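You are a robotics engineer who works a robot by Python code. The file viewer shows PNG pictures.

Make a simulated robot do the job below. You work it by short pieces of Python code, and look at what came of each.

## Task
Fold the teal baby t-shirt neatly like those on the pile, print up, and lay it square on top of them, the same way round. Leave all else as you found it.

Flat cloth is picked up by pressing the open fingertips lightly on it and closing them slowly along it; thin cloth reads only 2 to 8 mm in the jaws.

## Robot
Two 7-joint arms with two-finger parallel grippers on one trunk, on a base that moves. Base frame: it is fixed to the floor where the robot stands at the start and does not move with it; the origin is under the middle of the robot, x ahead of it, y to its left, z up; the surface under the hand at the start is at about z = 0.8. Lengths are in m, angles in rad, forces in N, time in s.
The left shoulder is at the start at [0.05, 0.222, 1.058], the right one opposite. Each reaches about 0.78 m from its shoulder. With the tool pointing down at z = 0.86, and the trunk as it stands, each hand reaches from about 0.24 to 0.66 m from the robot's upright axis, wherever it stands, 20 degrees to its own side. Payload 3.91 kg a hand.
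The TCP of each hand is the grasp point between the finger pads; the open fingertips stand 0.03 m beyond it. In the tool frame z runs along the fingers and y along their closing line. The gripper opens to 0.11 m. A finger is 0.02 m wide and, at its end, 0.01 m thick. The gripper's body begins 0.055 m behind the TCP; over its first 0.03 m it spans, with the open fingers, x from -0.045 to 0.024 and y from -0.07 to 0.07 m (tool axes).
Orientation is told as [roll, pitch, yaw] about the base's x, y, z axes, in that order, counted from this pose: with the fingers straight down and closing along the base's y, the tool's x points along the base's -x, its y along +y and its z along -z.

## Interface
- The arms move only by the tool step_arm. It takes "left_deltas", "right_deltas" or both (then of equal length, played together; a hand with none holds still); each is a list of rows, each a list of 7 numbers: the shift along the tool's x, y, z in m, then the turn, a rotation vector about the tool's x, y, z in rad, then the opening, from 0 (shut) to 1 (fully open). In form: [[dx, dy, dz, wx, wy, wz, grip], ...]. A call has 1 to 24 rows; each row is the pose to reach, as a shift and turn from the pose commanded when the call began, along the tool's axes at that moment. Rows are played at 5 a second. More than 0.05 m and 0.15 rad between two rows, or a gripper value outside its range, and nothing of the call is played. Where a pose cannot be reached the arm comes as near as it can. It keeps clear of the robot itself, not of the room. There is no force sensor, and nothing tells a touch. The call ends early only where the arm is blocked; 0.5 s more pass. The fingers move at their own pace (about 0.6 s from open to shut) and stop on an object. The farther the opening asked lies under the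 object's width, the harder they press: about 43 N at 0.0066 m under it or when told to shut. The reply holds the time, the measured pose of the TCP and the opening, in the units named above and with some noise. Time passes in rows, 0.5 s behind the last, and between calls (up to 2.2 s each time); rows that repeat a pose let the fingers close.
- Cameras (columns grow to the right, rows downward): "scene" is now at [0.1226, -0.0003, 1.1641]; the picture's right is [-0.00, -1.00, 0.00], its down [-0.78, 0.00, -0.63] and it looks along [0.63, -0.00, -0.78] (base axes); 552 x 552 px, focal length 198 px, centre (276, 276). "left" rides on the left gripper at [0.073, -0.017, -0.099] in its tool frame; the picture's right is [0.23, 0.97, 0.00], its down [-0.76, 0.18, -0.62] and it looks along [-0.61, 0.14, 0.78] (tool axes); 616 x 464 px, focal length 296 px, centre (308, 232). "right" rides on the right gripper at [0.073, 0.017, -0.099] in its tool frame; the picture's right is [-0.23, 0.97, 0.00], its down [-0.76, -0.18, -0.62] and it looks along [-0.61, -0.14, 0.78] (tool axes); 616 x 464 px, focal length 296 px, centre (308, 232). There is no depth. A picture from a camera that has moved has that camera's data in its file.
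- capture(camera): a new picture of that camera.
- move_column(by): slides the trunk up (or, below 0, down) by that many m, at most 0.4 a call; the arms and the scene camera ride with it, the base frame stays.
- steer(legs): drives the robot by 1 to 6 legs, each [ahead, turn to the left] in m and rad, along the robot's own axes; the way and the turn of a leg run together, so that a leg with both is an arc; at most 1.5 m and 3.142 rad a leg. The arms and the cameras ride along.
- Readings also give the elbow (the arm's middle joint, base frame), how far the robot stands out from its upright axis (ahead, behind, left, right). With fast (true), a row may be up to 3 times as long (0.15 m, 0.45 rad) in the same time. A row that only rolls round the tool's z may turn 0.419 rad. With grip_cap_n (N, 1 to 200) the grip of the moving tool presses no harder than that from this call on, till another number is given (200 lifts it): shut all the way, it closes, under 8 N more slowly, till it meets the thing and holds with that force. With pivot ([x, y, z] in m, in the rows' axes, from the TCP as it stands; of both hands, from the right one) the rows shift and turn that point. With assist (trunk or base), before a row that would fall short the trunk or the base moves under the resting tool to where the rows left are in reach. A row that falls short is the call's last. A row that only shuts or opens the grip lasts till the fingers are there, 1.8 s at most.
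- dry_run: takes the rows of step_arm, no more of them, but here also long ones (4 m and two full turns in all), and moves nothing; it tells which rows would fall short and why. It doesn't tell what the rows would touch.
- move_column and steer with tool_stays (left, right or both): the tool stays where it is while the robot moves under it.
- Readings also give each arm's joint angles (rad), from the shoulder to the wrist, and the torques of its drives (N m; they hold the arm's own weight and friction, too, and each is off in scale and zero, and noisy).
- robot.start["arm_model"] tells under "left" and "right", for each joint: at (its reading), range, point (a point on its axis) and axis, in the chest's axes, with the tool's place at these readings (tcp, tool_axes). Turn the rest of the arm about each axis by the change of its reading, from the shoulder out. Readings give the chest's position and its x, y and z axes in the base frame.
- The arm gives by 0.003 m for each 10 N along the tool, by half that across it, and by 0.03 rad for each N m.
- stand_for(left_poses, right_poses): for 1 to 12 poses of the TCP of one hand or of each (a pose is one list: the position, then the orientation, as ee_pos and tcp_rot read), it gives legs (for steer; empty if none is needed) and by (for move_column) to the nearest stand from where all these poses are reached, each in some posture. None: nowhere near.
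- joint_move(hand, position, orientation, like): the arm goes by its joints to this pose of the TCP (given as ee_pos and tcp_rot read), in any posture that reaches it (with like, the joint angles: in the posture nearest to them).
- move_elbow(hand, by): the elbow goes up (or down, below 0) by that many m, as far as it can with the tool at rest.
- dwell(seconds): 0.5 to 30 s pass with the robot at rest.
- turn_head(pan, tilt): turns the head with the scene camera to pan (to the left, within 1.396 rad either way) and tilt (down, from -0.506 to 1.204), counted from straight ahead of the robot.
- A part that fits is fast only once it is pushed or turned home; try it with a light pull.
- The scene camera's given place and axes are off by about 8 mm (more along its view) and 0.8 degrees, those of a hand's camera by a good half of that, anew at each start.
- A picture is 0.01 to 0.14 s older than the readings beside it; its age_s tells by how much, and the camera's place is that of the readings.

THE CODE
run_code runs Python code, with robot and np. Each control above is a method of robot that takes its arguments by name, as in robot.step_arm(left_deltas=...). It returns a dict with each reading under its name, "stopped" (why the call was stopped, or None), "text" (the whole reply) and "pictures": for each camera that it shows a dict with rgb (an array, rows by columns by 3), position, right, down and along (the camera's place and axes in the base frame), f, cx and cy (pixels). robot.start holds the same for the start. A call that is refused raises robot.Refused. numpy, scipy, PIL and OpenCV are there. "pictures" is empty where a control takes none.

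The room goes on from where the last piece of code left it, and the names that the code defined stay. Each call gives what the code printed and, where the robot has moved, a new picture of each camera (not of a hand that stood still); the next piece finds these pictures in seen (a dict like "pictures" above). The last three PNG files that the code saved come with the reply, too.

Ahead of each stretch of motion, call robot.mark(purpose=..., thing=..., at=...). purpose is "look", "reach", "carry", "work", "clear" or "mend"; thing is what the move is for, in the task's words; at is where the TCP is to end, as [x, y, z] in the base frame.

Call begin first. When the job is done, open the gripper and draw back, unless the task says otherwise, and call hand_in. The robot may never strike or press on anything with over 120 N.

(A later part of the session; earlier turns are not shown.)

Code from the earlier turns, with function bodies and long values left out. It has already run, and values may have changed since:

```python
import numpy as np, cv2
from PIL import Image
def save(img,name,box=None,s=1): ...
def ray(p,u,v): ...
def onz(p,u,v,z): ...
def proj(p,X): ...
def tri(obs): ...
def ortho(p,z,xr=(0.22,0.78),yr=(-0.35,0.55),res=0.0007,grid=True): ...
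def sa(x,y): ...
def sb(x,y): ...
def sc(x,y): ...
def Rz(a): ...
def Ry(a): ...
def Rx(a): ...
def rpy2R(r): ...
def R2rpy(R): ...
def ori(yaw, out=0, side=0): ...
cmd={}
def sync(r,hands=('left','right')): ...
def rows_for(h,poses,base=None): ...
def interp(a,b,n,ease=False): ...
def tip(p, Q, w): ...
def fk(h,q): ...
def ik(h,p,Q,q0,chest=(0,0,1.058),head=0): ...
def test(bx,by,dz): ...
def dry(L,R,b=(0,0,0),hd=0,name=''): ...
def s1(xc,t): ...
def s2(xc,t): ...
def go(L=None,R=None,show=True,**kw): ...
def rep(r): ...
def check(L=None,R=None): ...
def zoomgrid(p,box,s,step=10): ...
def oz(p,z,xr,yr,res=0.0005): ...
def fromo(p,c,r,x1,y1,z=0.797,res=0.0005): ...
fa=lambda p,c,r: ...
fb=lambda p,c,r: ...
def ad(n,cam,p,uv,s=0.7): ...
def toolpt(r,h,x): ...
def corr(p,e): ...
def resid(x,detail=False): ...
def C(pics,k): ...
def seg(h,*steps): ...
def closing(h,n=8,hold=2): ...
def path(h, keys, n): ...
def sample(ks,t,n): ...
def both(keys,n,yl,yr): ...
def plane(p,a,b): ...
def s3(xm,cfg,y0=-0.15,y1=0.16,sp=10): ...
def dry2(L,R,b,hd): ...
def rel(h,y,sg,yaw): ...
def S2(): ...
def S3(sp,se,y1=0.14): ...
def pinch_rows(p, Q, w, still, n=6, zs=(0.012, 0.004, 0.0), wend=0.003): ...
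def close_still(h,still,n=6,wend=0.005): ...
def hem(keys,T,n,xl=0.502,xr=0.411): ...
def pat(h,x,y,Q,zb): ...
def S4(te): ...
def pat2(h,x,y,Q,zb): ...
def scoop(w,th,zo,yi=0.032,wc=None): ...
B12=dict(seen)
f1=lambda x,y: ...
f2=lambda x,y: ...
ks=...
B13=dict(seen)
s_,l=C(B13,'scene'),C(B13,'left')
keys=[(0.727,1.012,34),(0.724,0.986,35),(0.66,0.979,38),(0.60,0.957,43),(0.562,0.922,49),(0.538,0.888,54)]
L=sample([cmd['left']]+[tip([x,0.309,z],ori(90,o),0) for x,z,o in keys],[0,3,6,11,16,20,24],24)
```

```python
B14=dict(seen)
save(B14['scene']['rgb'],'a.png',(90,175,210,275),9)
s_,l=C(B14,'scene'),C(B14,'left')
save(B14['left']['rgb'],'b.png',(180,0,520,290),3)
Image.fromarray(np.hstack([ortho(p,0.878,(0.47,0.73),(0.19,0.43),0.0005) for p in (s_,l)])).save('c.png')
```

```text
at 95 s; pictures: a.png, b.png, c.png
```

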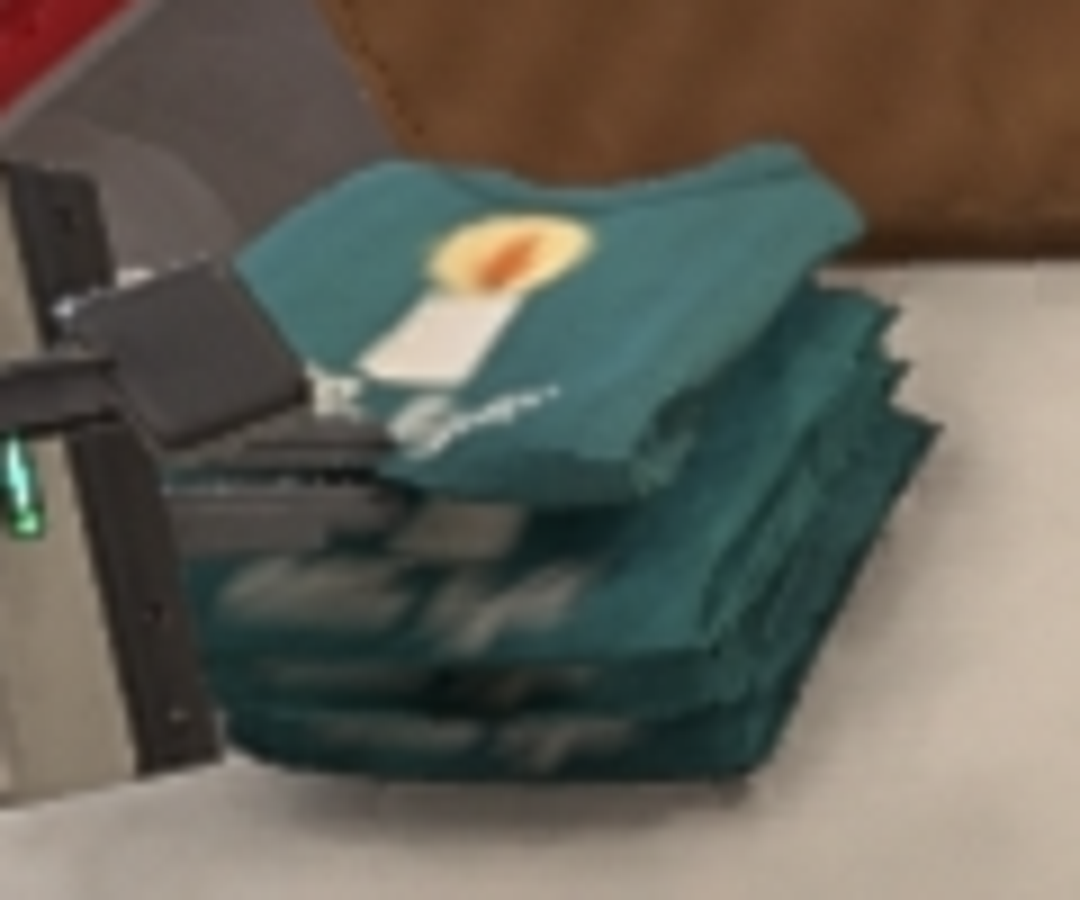

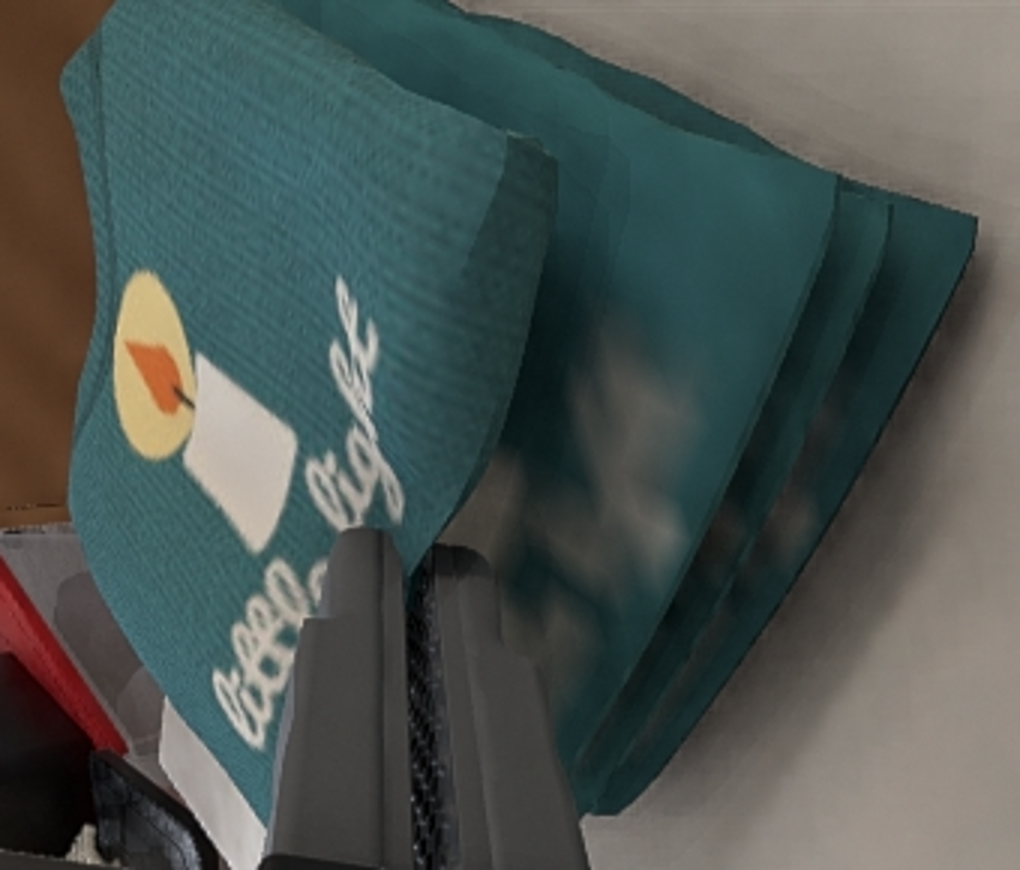

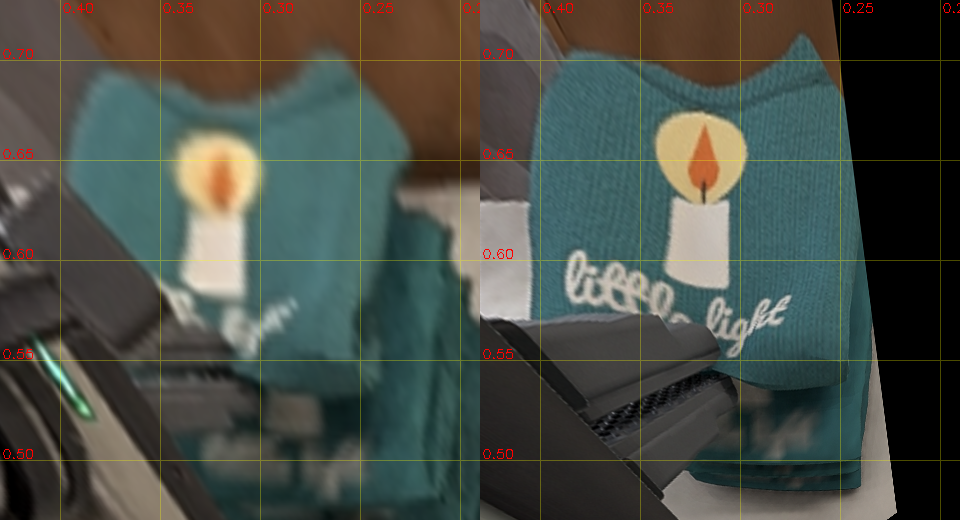

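```python
f1=lambda x,y:(90+x/9,175+y/9);f2=lambda x,y:(180+x/3,y/3)
for n,a,b in [('disc',(512,255),(153,365)),('candle br',(465,385),(298,432)),('candle bl',(360,372),(258,552)),('neck r',(775,143),(62,80)),('fold r',(632,460),(508,135)),('t',(555,391),(341,282)),('pile near r',(720,648),(838,176)),('pile bot',(755,772),(977,218))]:
    X,e=tri([(s_,*f1(*a)),(l,*f2(*b))]);print(n,X.round(3),e)
```

```text
disc [0.622 0.306 0.891] [array([-0.2, -0.4]), array([ 1.4, -0.2])]
candle br [0.571 0.298 0.887] [array([-0.1, -0.7]), array([2.9, 0.9])]
candle bl [0.569 0.321 0.892] [array([-0.2, -0.9]), array([3.2, 0.6])]
neck r [0.707 0.267 0.878] [array([-0.3, -0.6]), array([ 2.1, -0.3])]
fold r [0.541 0.246 0.886] [array([ 0.1, -0.4]), array([2.2, 1.4])]
t [0.562 0.27  0.891] [array([-0. , -0.6]), array([2.5, 0.9])]
pile near r [0.525 0.24  0.837] [array([-0.2,  0.3]), array([-0.9, -1.4])]
pile bot [0.517 0.242 0.801] [array([ 0.3, -0.3]), array([0.9, 1.9])]
at 95 s; pictures: none, as the robot has not moved
```

```python
L=sample([cmd['left'],tip([0.526,0.311,0.877],ori(90,56),0),tip([0.520,0.312,0.866],ori(90,58),0)],[0,4,8],8)
if check(L): r=go(L)
```

```text
left_deltas 8 rows, max step 0.005 m 0.009 rad
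every row is in reach
left tip [0.5184 0.3116 0.8669] err mm [-1.6 -0.2  0.9] rot [-0.1  0.  -0.4] open 0.0032 
   q [1.424, 1.499, -1.745, 2.354, -2.829, 0.867, -0.194] tq [4.91, 1.55, 4.39, 1.36, -0.23, 0.16, 0.06]
right tip [ 0.3985 -0.274   0.9509] err mm [-1.5 -4.1  1.4] rot [ 0.1 -0.1  0.1] open 0.0405 
   q [1.915, 1.189, -1.555, 2.11, -1.283, 1.785, -2.19] tq [7.74, -2.3, 5.11, -1.4, 0.04, 0.02, 0.0]
t 96.9 chest [0.0488, -0.0006, 1.0594]
at 97 s; pictures: scene, left
```

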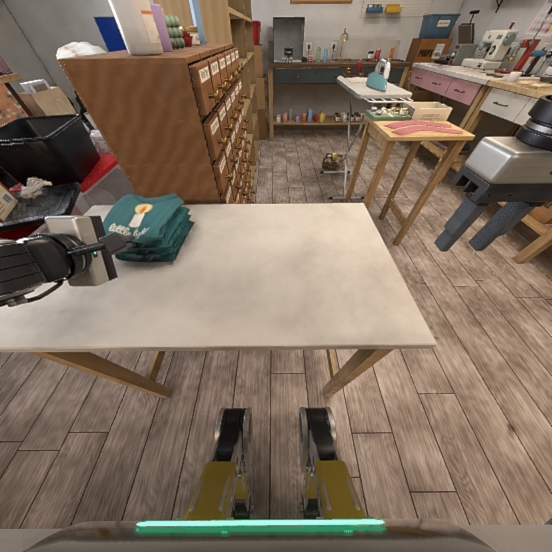

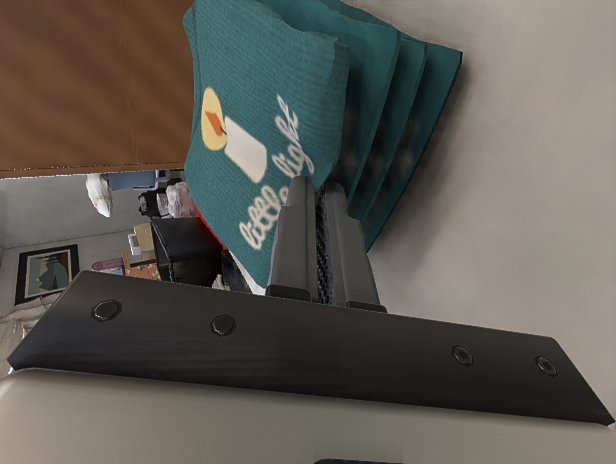

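```python
B15=dict(seen)
save(B15['scene']['rgb'],'a.png',(90,175,210,275),9)
s_,l=C(B15,'scene'),C(B15,'left')
save(B15['left']['rgb'],'b.png',(180,0,520,290),3)
def disc(p,box):
    x0,y0,x1,y1=box;im=p['rgb'][y0:y1,x0:x1].astype(int)
    m=((im[...,0]-im[...,2])>40)&(im[...,0]>150)
    n,lab,stt,cen=cv2.connectedComponentsWithStats(m.astype(np.uint8));i=1+np.argmax(stt[1:,4]);return cen[i]+[x0+0.5,y0+0.5]
print(tri([(s_,*disc(s_,(128,200,160,218))),(l,*disc(l,(198,80,232,155)))]))
```

```text
(array([0.5980914 , 0.30460605, 0.89003111]), [array([0.2, 0.2]), array([-0.8,  0.6])])
at 97 s; pictures: a.png, b.png
```

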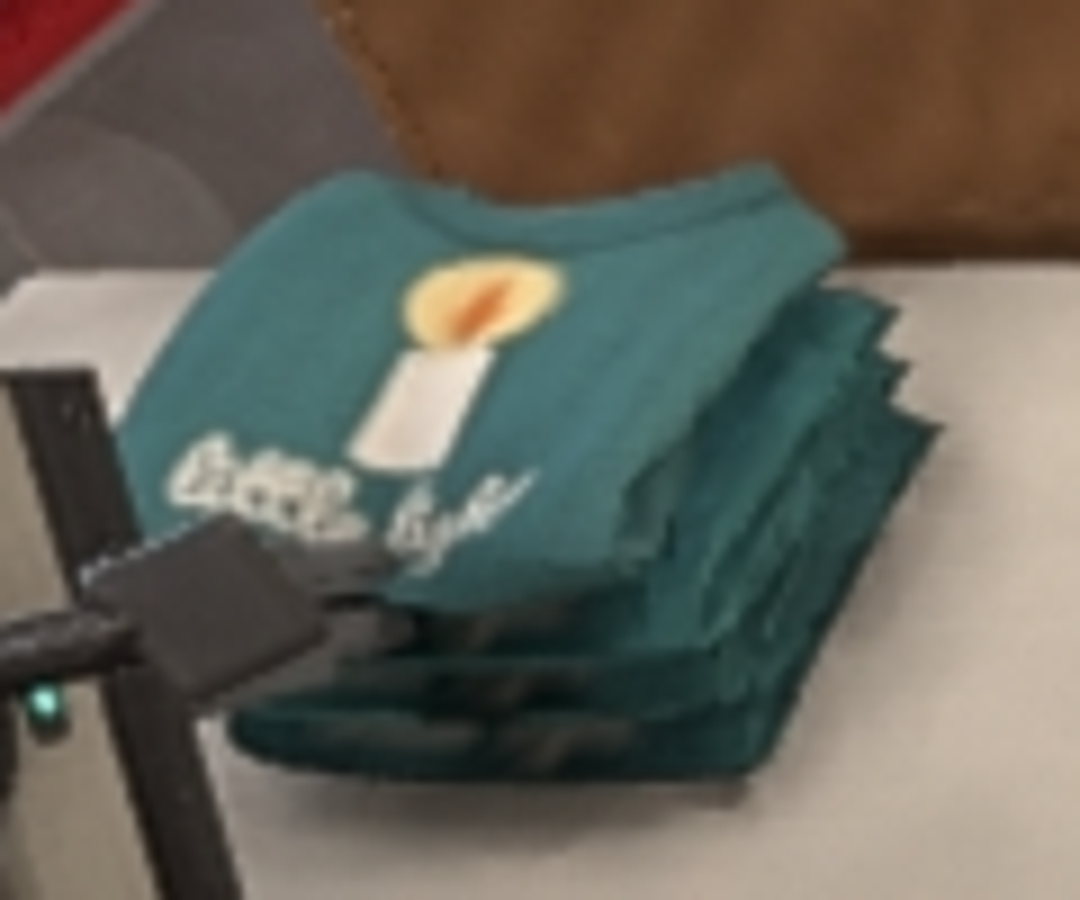

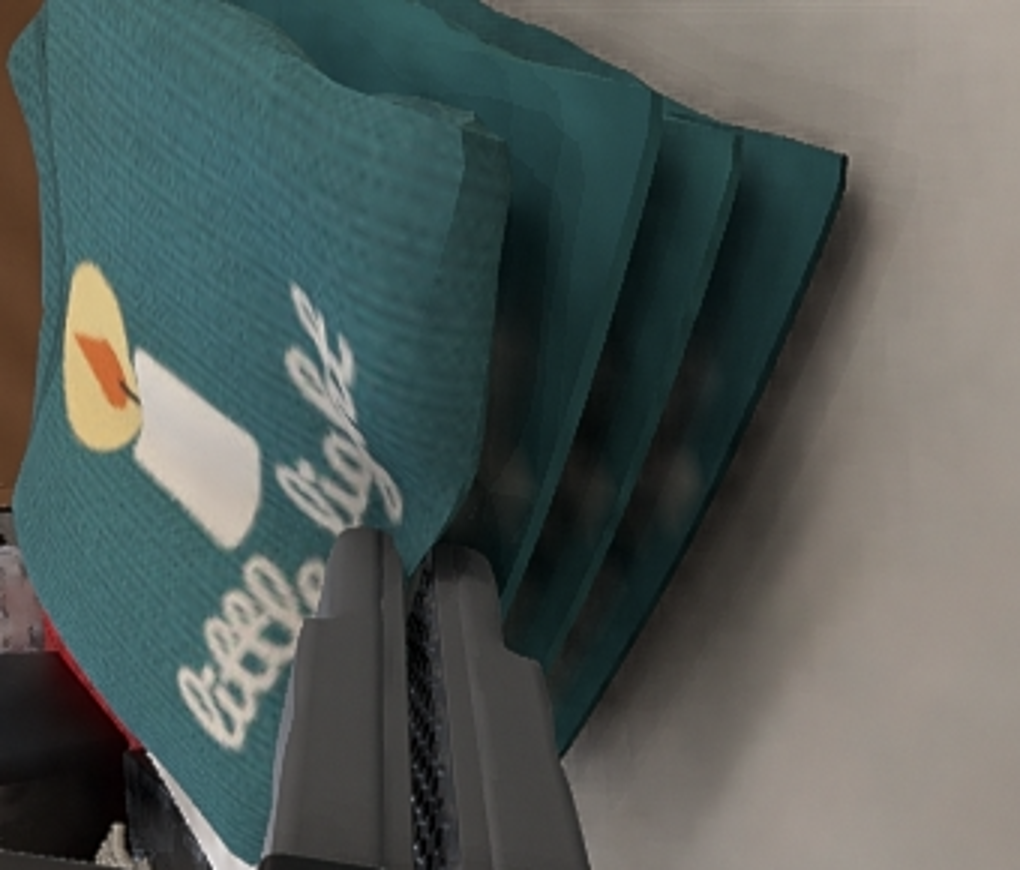

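```python
L=sample([cmd['left'],tip([0.5245,0.312,0.873],ori(90,56),0.02),tip([0.505,0.312,0.874],ori(90,52),0.022),tip([0.485,0.312,0.885],ori(90,45),0.022),tip([0.485,0.305,0.93],ori(90,30),0.022),tip([0.53,0.285,0.975],ori(90,14),0.022)],[0,3,6,9,13,17],17)
robot.mark(purpose='clear',thing='folded teal baby t-shirt',at=[0.523,0.285,1.004])
if check(L): r=go(L)
```

```text
left_deltas 17 rows, max step 0.023 m 0.070 rad
every row is in reach
left tip [0.5288 0.2857 0.9752] err mm [-1.1  0.9  0.2] rot [-0.3  0.1 -0.2] open 0.0218 
   q [1.873, 1.025, -1.534, 1.761, -1.52, 1.646, -0.834] tq [10.0, -1.87, 6.03, -0.04, -0.14, -0.36, 0.0]
right tip [ 0.3985 -0.2737  0.951 ] err mm [-1.6 -3.7  1.5] rot [ 0.  -0.2  0.1] open 0.0405 
   q [1.906, 1.189, -1.545, 2.11, -1.285, 1.789, -2.189] tq [7.91, -2.33, 5.31, -1.45, 0.08, 0.01, -0.04]
t 100.7 chest [0.0488, -0.0003, 1.0594]
at 101 s; pictures: scene, left
```

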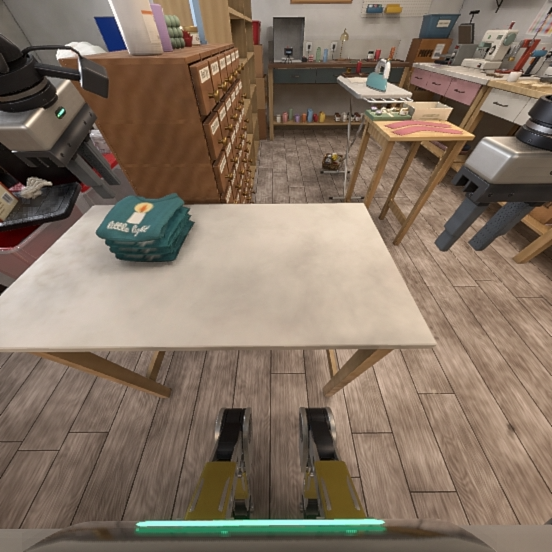

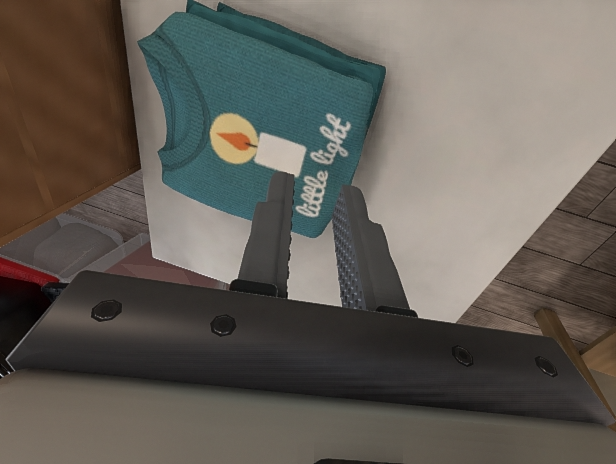

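```python
B16=dict(seen)
s_,l=C(B16,'scene'),C(B16,'left')
save(B16['scene']['rgb'],'a.png',(90,175,210,275),9)
save(B16['left']['rgb'],'b.png',(120,0,400,250),4)
print(tri([(s_,*disc(s_,(128,200,160,218))),(l,*disc(l,(205,108,262,170)))]))
Image.fromarray(np.hstack([ortho(l,0.88,(0.47,0.73),(0.19,0.43),0.0005),ortho(s_,0.88,(0.47,0.73),(0.19,0.43),0.0005),ortho(C(B12,'left'),0.851,(0.47,0.73),(0.19,0.43),0.0005)])).save('c.png')
```

```text
(array([0.61168067, 0.31175627, 0.88452042]), [array([ 0.7, -0.1]), array([0.8, 2. ])])
at 101 s; pictures: a.png, b.png, c.png
```

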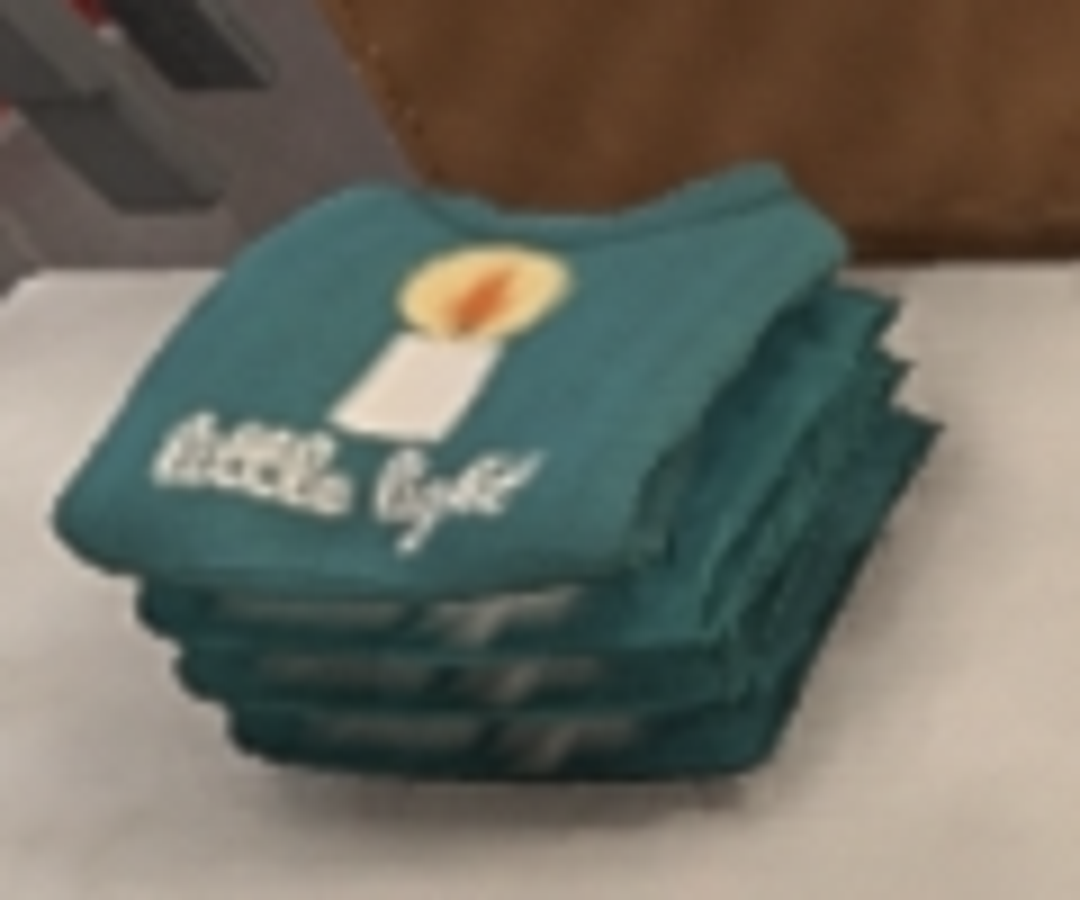

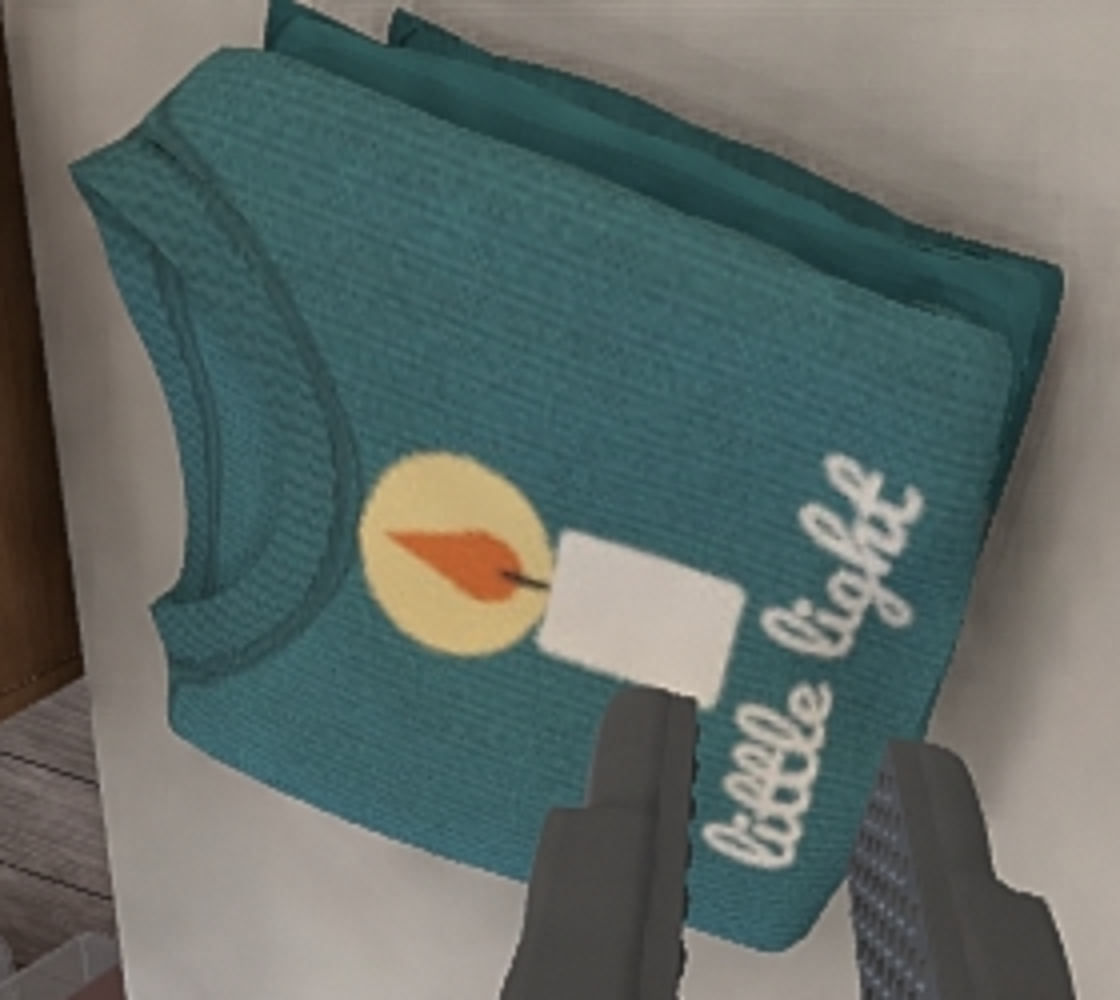

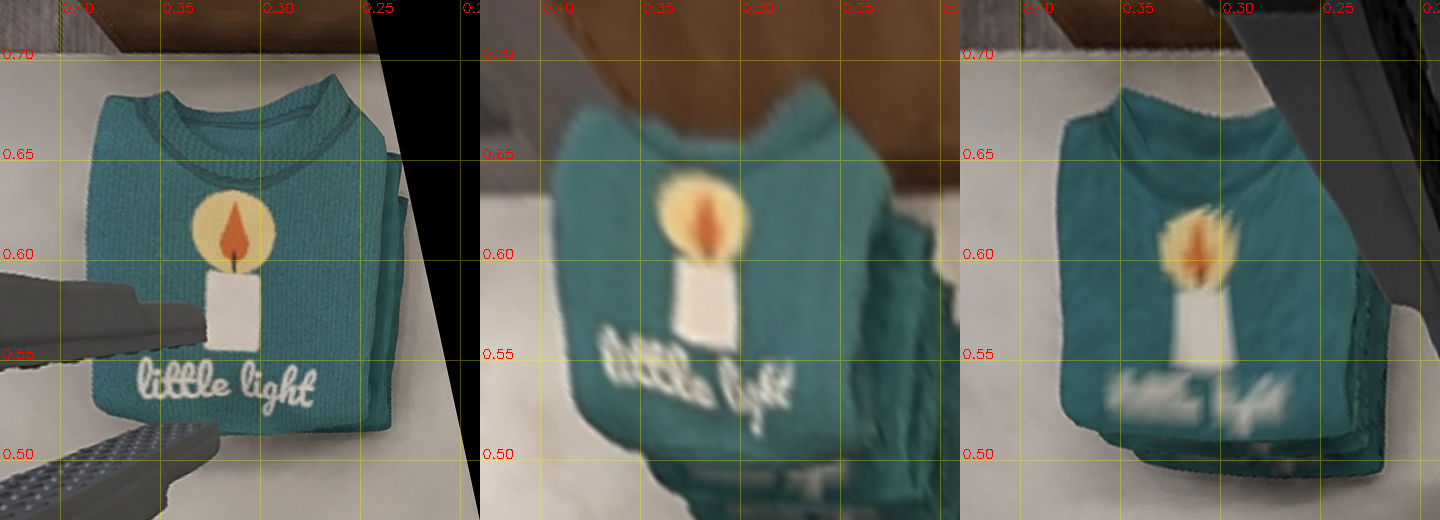

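```python
ims=[]
for i in range(10):
    c=robot.capture(camera='scene');ims.append(c['pictures']['scene']['rgb'].astype(float))
av=np.mean(ims,0)
g=(np.clip(av/170,0,1)**0.7*255).astype(np.uint8)
save(g,'a.png',(90,175,210,275),9)
f2=lambda x,y:(120+x/4,y/4)
for n,a,b in [('disc',(487,293),(458,553)),('candle br',(440,440),(744,588)),('candle tr',(503,345),(566,530)),('neck r',(772,163),(72,165)),('shoulder r',(848,250),(225,48)),('fold r',(632,555),(1008,345)),('t',(540,455),(840,458)),('g',(403,548),(905,620)),('l',(205,415),(708,828)),('fold l',(55,510),(785,950)),('sh l',(365,183),(172,730)),('neck l',(465,195),(152,605))]:
    X,e=tri([(s_,*f1(*a)),(l,*f2(*b))]);print(n,X.round(3),e)
```

```text
disc [0.611 0.309 0.886] [array([ 0.2, -0. ]), array([0.2, 0.6])]
candle br [0.555 0.301 0.88 ] [array([ 0.2, -0. ]), array([0.1, 0.5])]
candle tr [0.591 0.299 0.884] [array([-0.,  0.]), array([-0. , -0.1])]
neck r [0.694 0.264 0.877] [array([ 0.2, -0.1]), array([0.6, 0.8])]
shoulder r [0.673 0.24  0.862] [array([ 0.1, -0.1]), array([0.4, 0.7])]
fold r [0.522 0.248 0.871] [array([-0.7,  0.2]), array([-0.4, -2.2])]
t [0.543 0.271 0.884] [array([-0.3,  0.1]), array([-0.2, -0.9])]
g [0.523 0.301 0.872] [array([ 0.2, -0. ]), array([0.1, 0.5])]
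l [0.549 0.349 0.892] [array([0.3, 0. ]), array([0.1, 0.6])]
fold l [0.527 0.38  0.882] [array([-0.,  0.]), array([0., 0.])]
sh l [0.684 0.38  0.877] [array([ 0.5, -0. ]), array([0.4, 1. ])]
neck l [0.69  0.354 0.87 ] [array([ 1.3, -0.3]), array([1.8, 3.3])]
at 101 s; pictures: a.png
```

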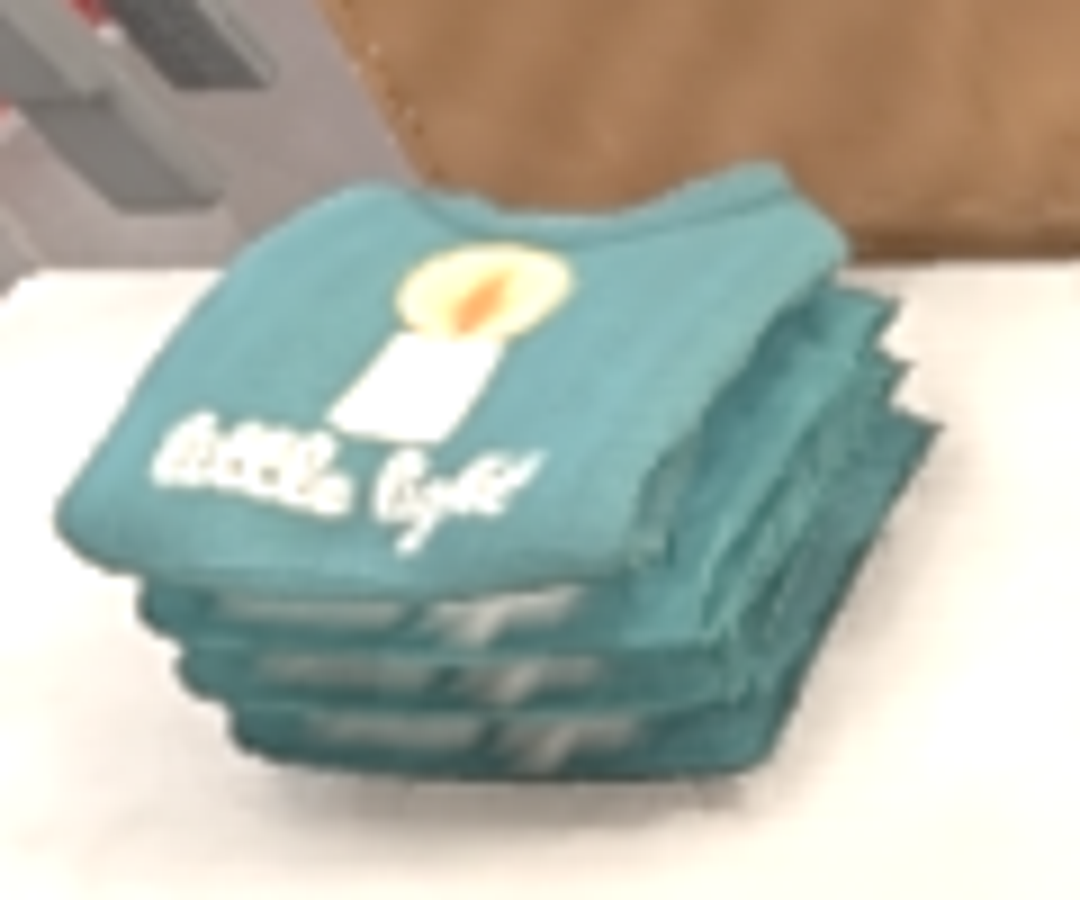

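```python
Q=ori(90)
L=sample([cmd['left'],tip([0.59,0.345,0.925],ori(90,2),0.095),tip([0.598,0.352,0.895],Q,0.10),tip([0.598,0.352,0.876],Q,0.10),tip([0.598,0.352,0.866],Q,0.10)],[0,6,9,12,15],15)
robot.mark(purpose='work',thing='folded teal baby t-shirt',at=[0.598,0.352,0.896])
if check(L): r=go(L)
```

```text
left_deltas 15 rows, max step 0.022 m 0.035 rad
every row is in reach
left tip [0.5951 0.3526 0.8697] err mm [-2.9  0.7  3.7] rot [-0.2  0.  -0.4] open 0.0998 
   q [1.653, 0.813, -1.611, 1.131, -1.524, 1.613, -1.258] tq [8.53, -0.92, 2.8, 0.96, 0.07, -0.23, 0.04]
right tip [ 0.3987 -0.274   0.9505] err mm [-1.4 -4.1  1. ] rot [ 0.1 -0.2  0.1] open 0.0405 
   q [1.906, 1.189, -1.546, 2.112, -1.285, 1.789, -2.189] tq [8.09, -2.12, 5.21, -1.53, 0.08, 0.05, -0.04]
t 104.3 chest [0.0477, -0.0011, 1.0586]
at 104 s; pictures: scene, left
```

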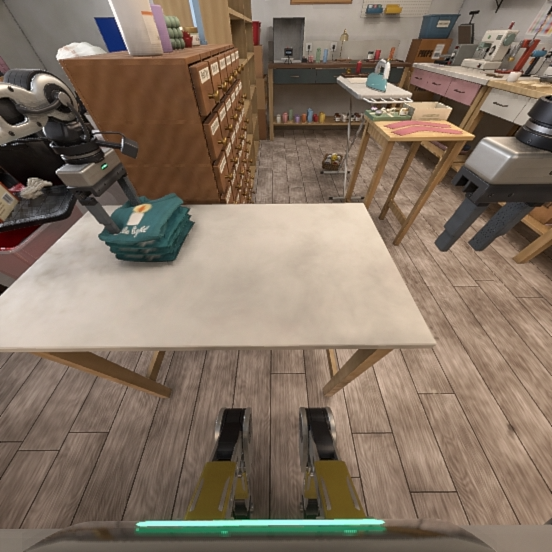

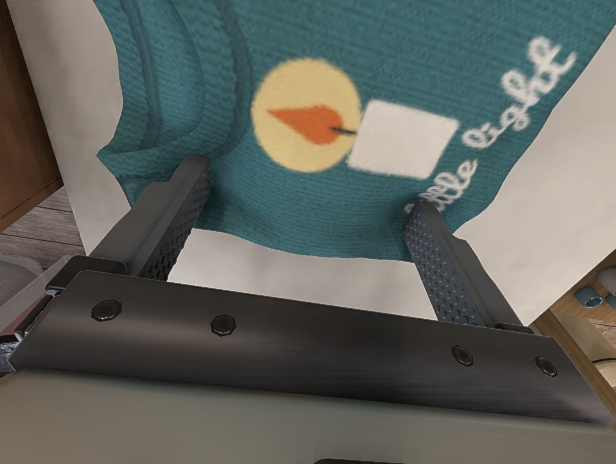

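```python
ks=[cmd['left'],tip([0.598,0.35,0.90],Q,0.10),tip([0.598,0.31,0.91],Q,0.10),tip([0.598,0.272,0.898],Q,0.10),tip([0.598,0.27,0.875],Q,0.10),tip([0.598,0.27,0.863],Q,0.10),tip([0.598,0.27,0.863],Q,0.10)]
L=sample(ks,[0,3,5,8,11,14,15],15)
if check(L): r=go(L)
ks=[cmd['left'],tip([0.598,0.272,0.898],Q,0.10),tip([0.597,0.30,0.905],Q,0.055),tip([0.597,0.312,0.895],Q,0.04),tip([0.597,0.312,0.878],Q,0.04),tip([0.597,0.312,0.868],Q,0.04),tip([0.597,0.312,0.868],Q,0.04),tip([0.595,0.31,0.91],Q,0.04),tip([0.53,0.27,0.975],ori(90,10),0.11)]
L=sample(ks,[0,3,6,8,10,13,14,17,24],24)
if check(L): r=go(L)
```

```text
left_deltas 15 rows, max step 0.024 m 0.000 rad
every row is in reach
left tip [0.5953 0.2711 0.868 ] err mm [-2.8  1.2  5. ] rot [-0.2 -0.3 -0.4] open 0.0992 
   q [1.658, 0.709, -1.621, 1.241, -1.508, 1.592, -1.044] tq [8.27, -1.55, 2.41, 0.97, 0.18, 0.07, -0.02]
right tip [ 0.3987 -0.274   0.9506] err mm [-1.4 -4.1  1.1] rot [ 0.1 -0.2  0.1] open 0.0405 
   q [1.904, 1.189, -1.546, 2.112, -1.286, 1.787, -2.189] tq [7.53, -1.89, 5.09, -1.4, 0.01, 0.01, -0.03]
t 107.8 chest [0.0477, -0.0011, 1.0589]
left_deltas 24 rows, max step 0.019 m 0.025 rad
every row is in reach
left tip [0.53   0.27   0.9748] err mm [ 0.   0.  -0.2] rot [ 0.1 -0.  -0.2] open 0.1099 
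   q [1.885, 0.948, -1.55, 1.696, -1.471, 1.695, -0.817] tq [10.83, -2.83, 5.72, -0.39, 0.06, -0.08, -0.03]
right tip [ 0.399  -0.2721  0.9494] err mm [-1.  -2.1 -0.1] rot [ 0.  -0.1  0.1] open 0.0405 
   q [1.908, 1.187, -1.545, 2.11, -1.283, 1.791, -2.189] tq [8.22, -2.28, 4.94, -1.29, 0.03, 0.02, -0.01]
t 113.1 chest [0.0496, -0.001, 1.0579]
at 113 s; pictures: scene, left
```

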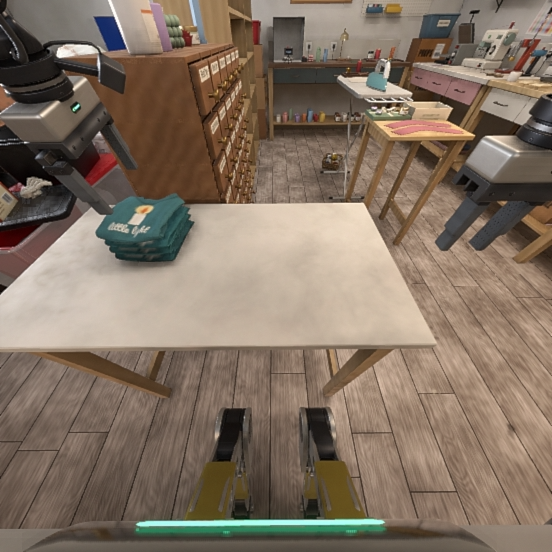

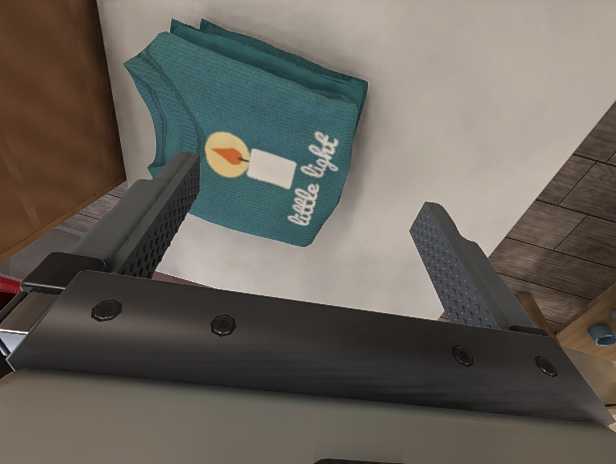

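```python
B17=dict(seen)
s_,l=C(B17,'scene'),C(B17,'left')
save(B17['scene']['rgb'],'a.png',(90,175,210,275),9)
save(B17['left']['rgb'],'b.png',(110,0,390,260),4)
print(tri([(s_,*disc(s_,(128,200,160,218))),(l,*disc(l,(200,125,255,182)))]))
Image.fromarray(np.hstack([ortho(l,0.877,(0.47,0.73),(0.19,0.43),0.0005),ortho(s_,0.877,(0.47,0.73),(0.19,0.43),0.0005),ortho(C(B12,'left'),0.851,(0.47,0.73),(0.19,0.43),0.0005)])).save('c.png')
```

```text
(array([0.60928465, 0.31108478, 0.8792885 ]), [array([ 0.7, -0. ]), array([0.6, 1.9])])
at 113 s; pictures: a.png, b.png, c.png
```

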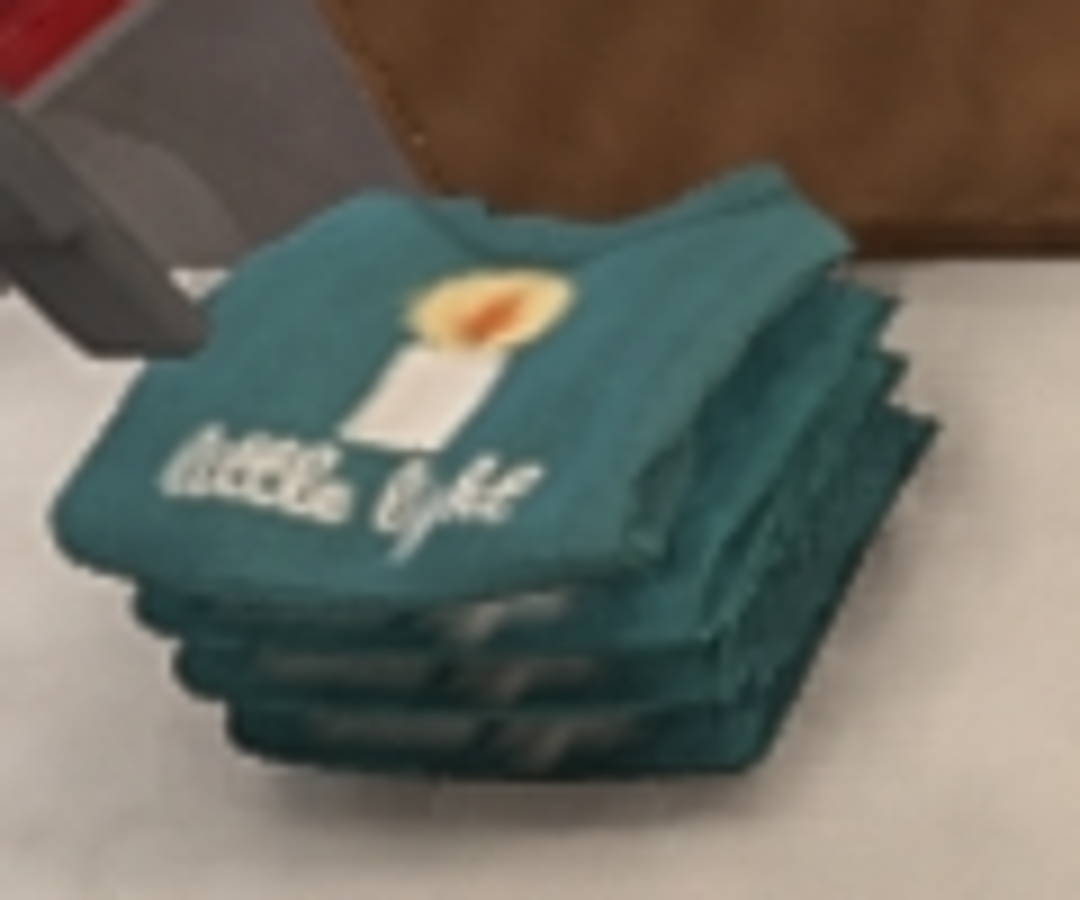

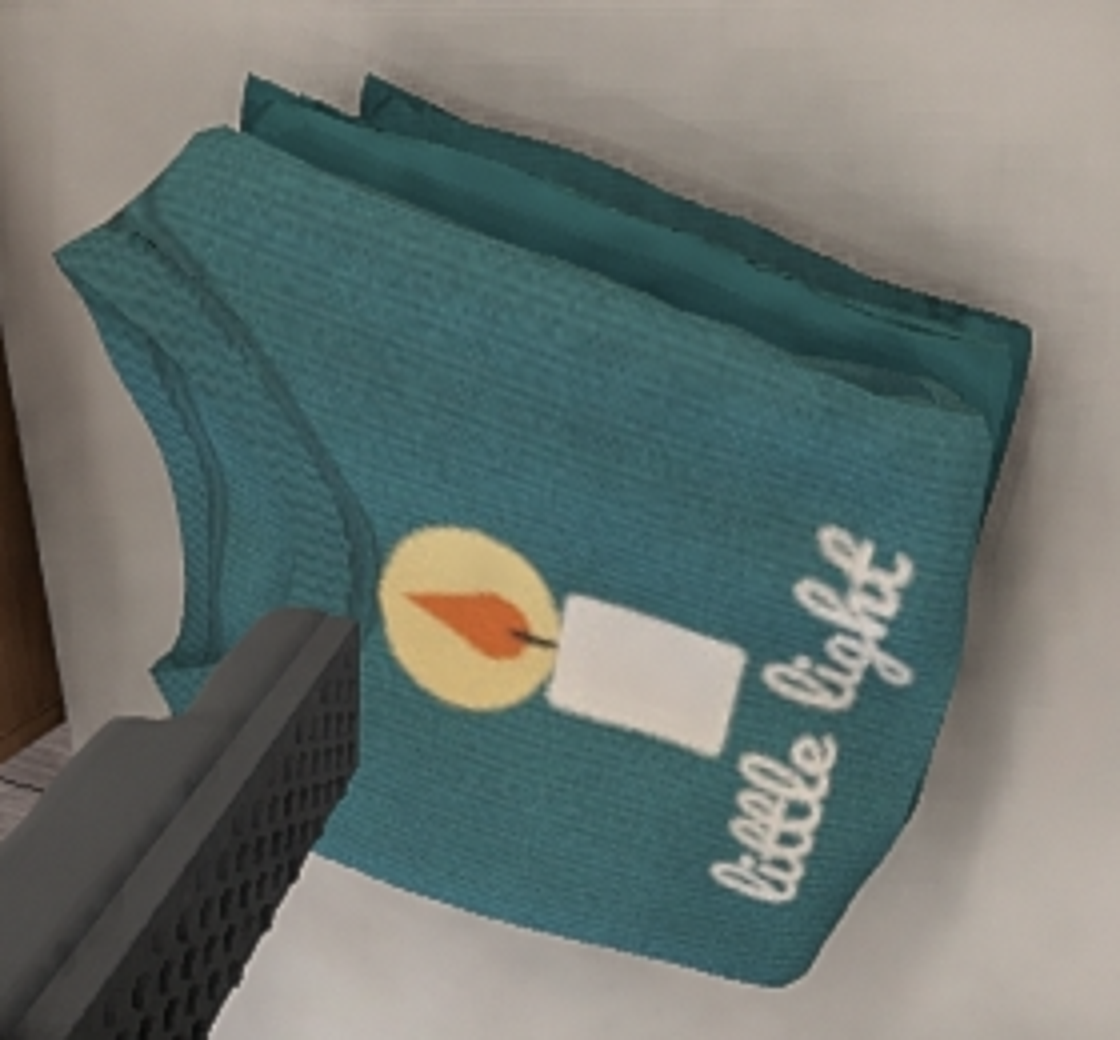

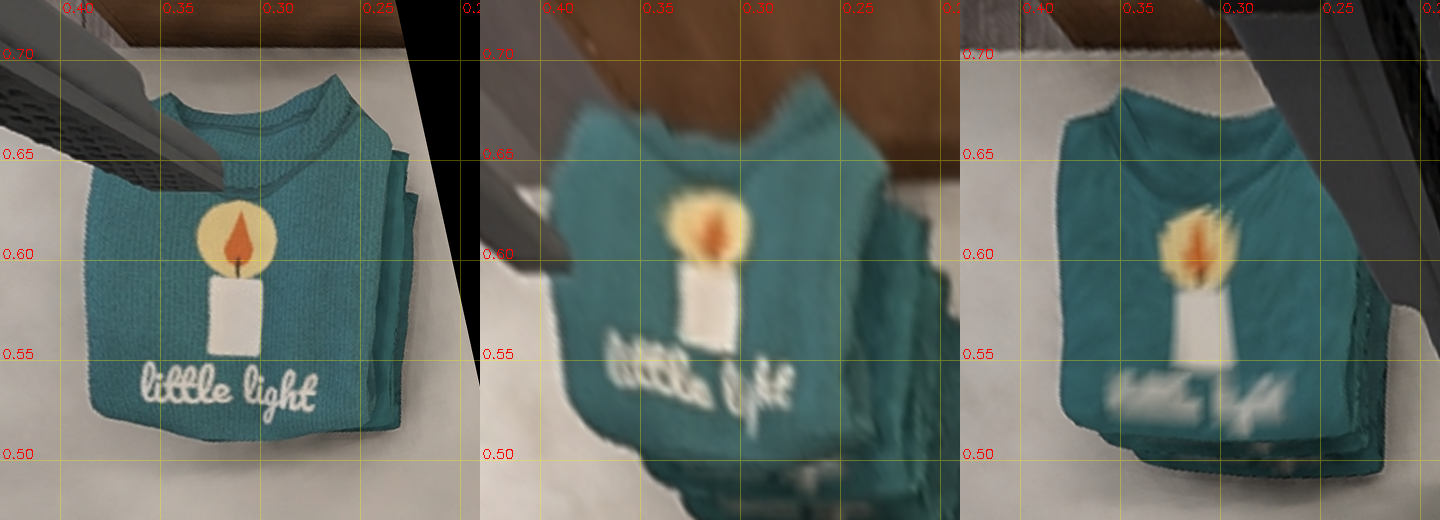

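```python
L=interp(cmd['left'],tip([0.43,0.24,1.01],ori(90,10),0.11),6,True)
R=interp(cmd['right'],[cmd['right'][0]+[0,0,0.02],cmd['right'][1],1.0],6,True)
robot.mark(purpose='clear',thing='folded teal baby t-shirt',at=[0.425,0.24,1.04])
if check(L,R): r=go(L,R)
```

```text
left_deltas 6 rows, max step 0.022 m 0.000 rad
right_deltas 6 rows, max step 0.004 m 0.000 rad
every row is in reach
left tip [0.4284 0.2408 1.0093] err mm [-1.6  0.8 -0.6] rot [ 0.   0.1 -0.2] open 0.1099 
   q [1.984, 1.052, -1.443, 2.053, -1.304, 1.81, -0.534] tq [8.16, -3.42, 5.03, -1.46, -0.04, -0.16, -0.07]
right tip [ 0.3982 -0.2713  0.9707] err mm [-1.8 -1.4  1.2] rot [ 0.1 -0.1  0.1] open 0.1096 
   q [1.937, 1.169, -1.513, 2.079, -1.243, 1.838, -2.187] tq [8.35, -2.69, 5.07, -1.54, 0.03, 0.06, -0.02]
t 114.8 chest [0.0496, -0.001, 1.0579]
at 115 s; pictures: scene, right, left
```

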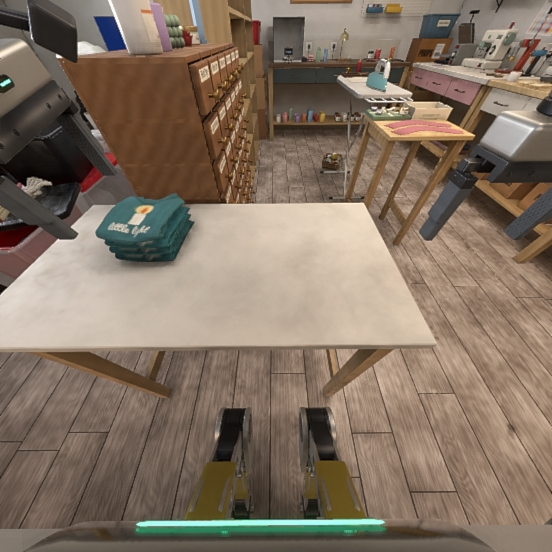

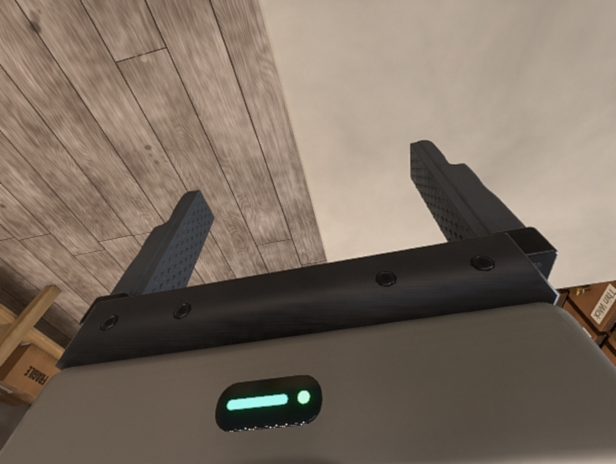

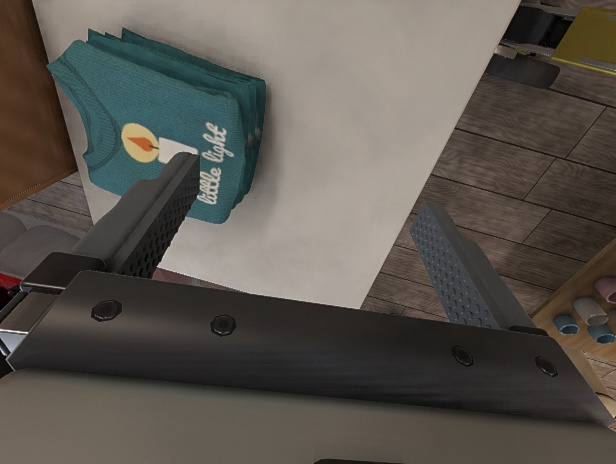

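Request:
hand_in()

```text
Handed in.
```

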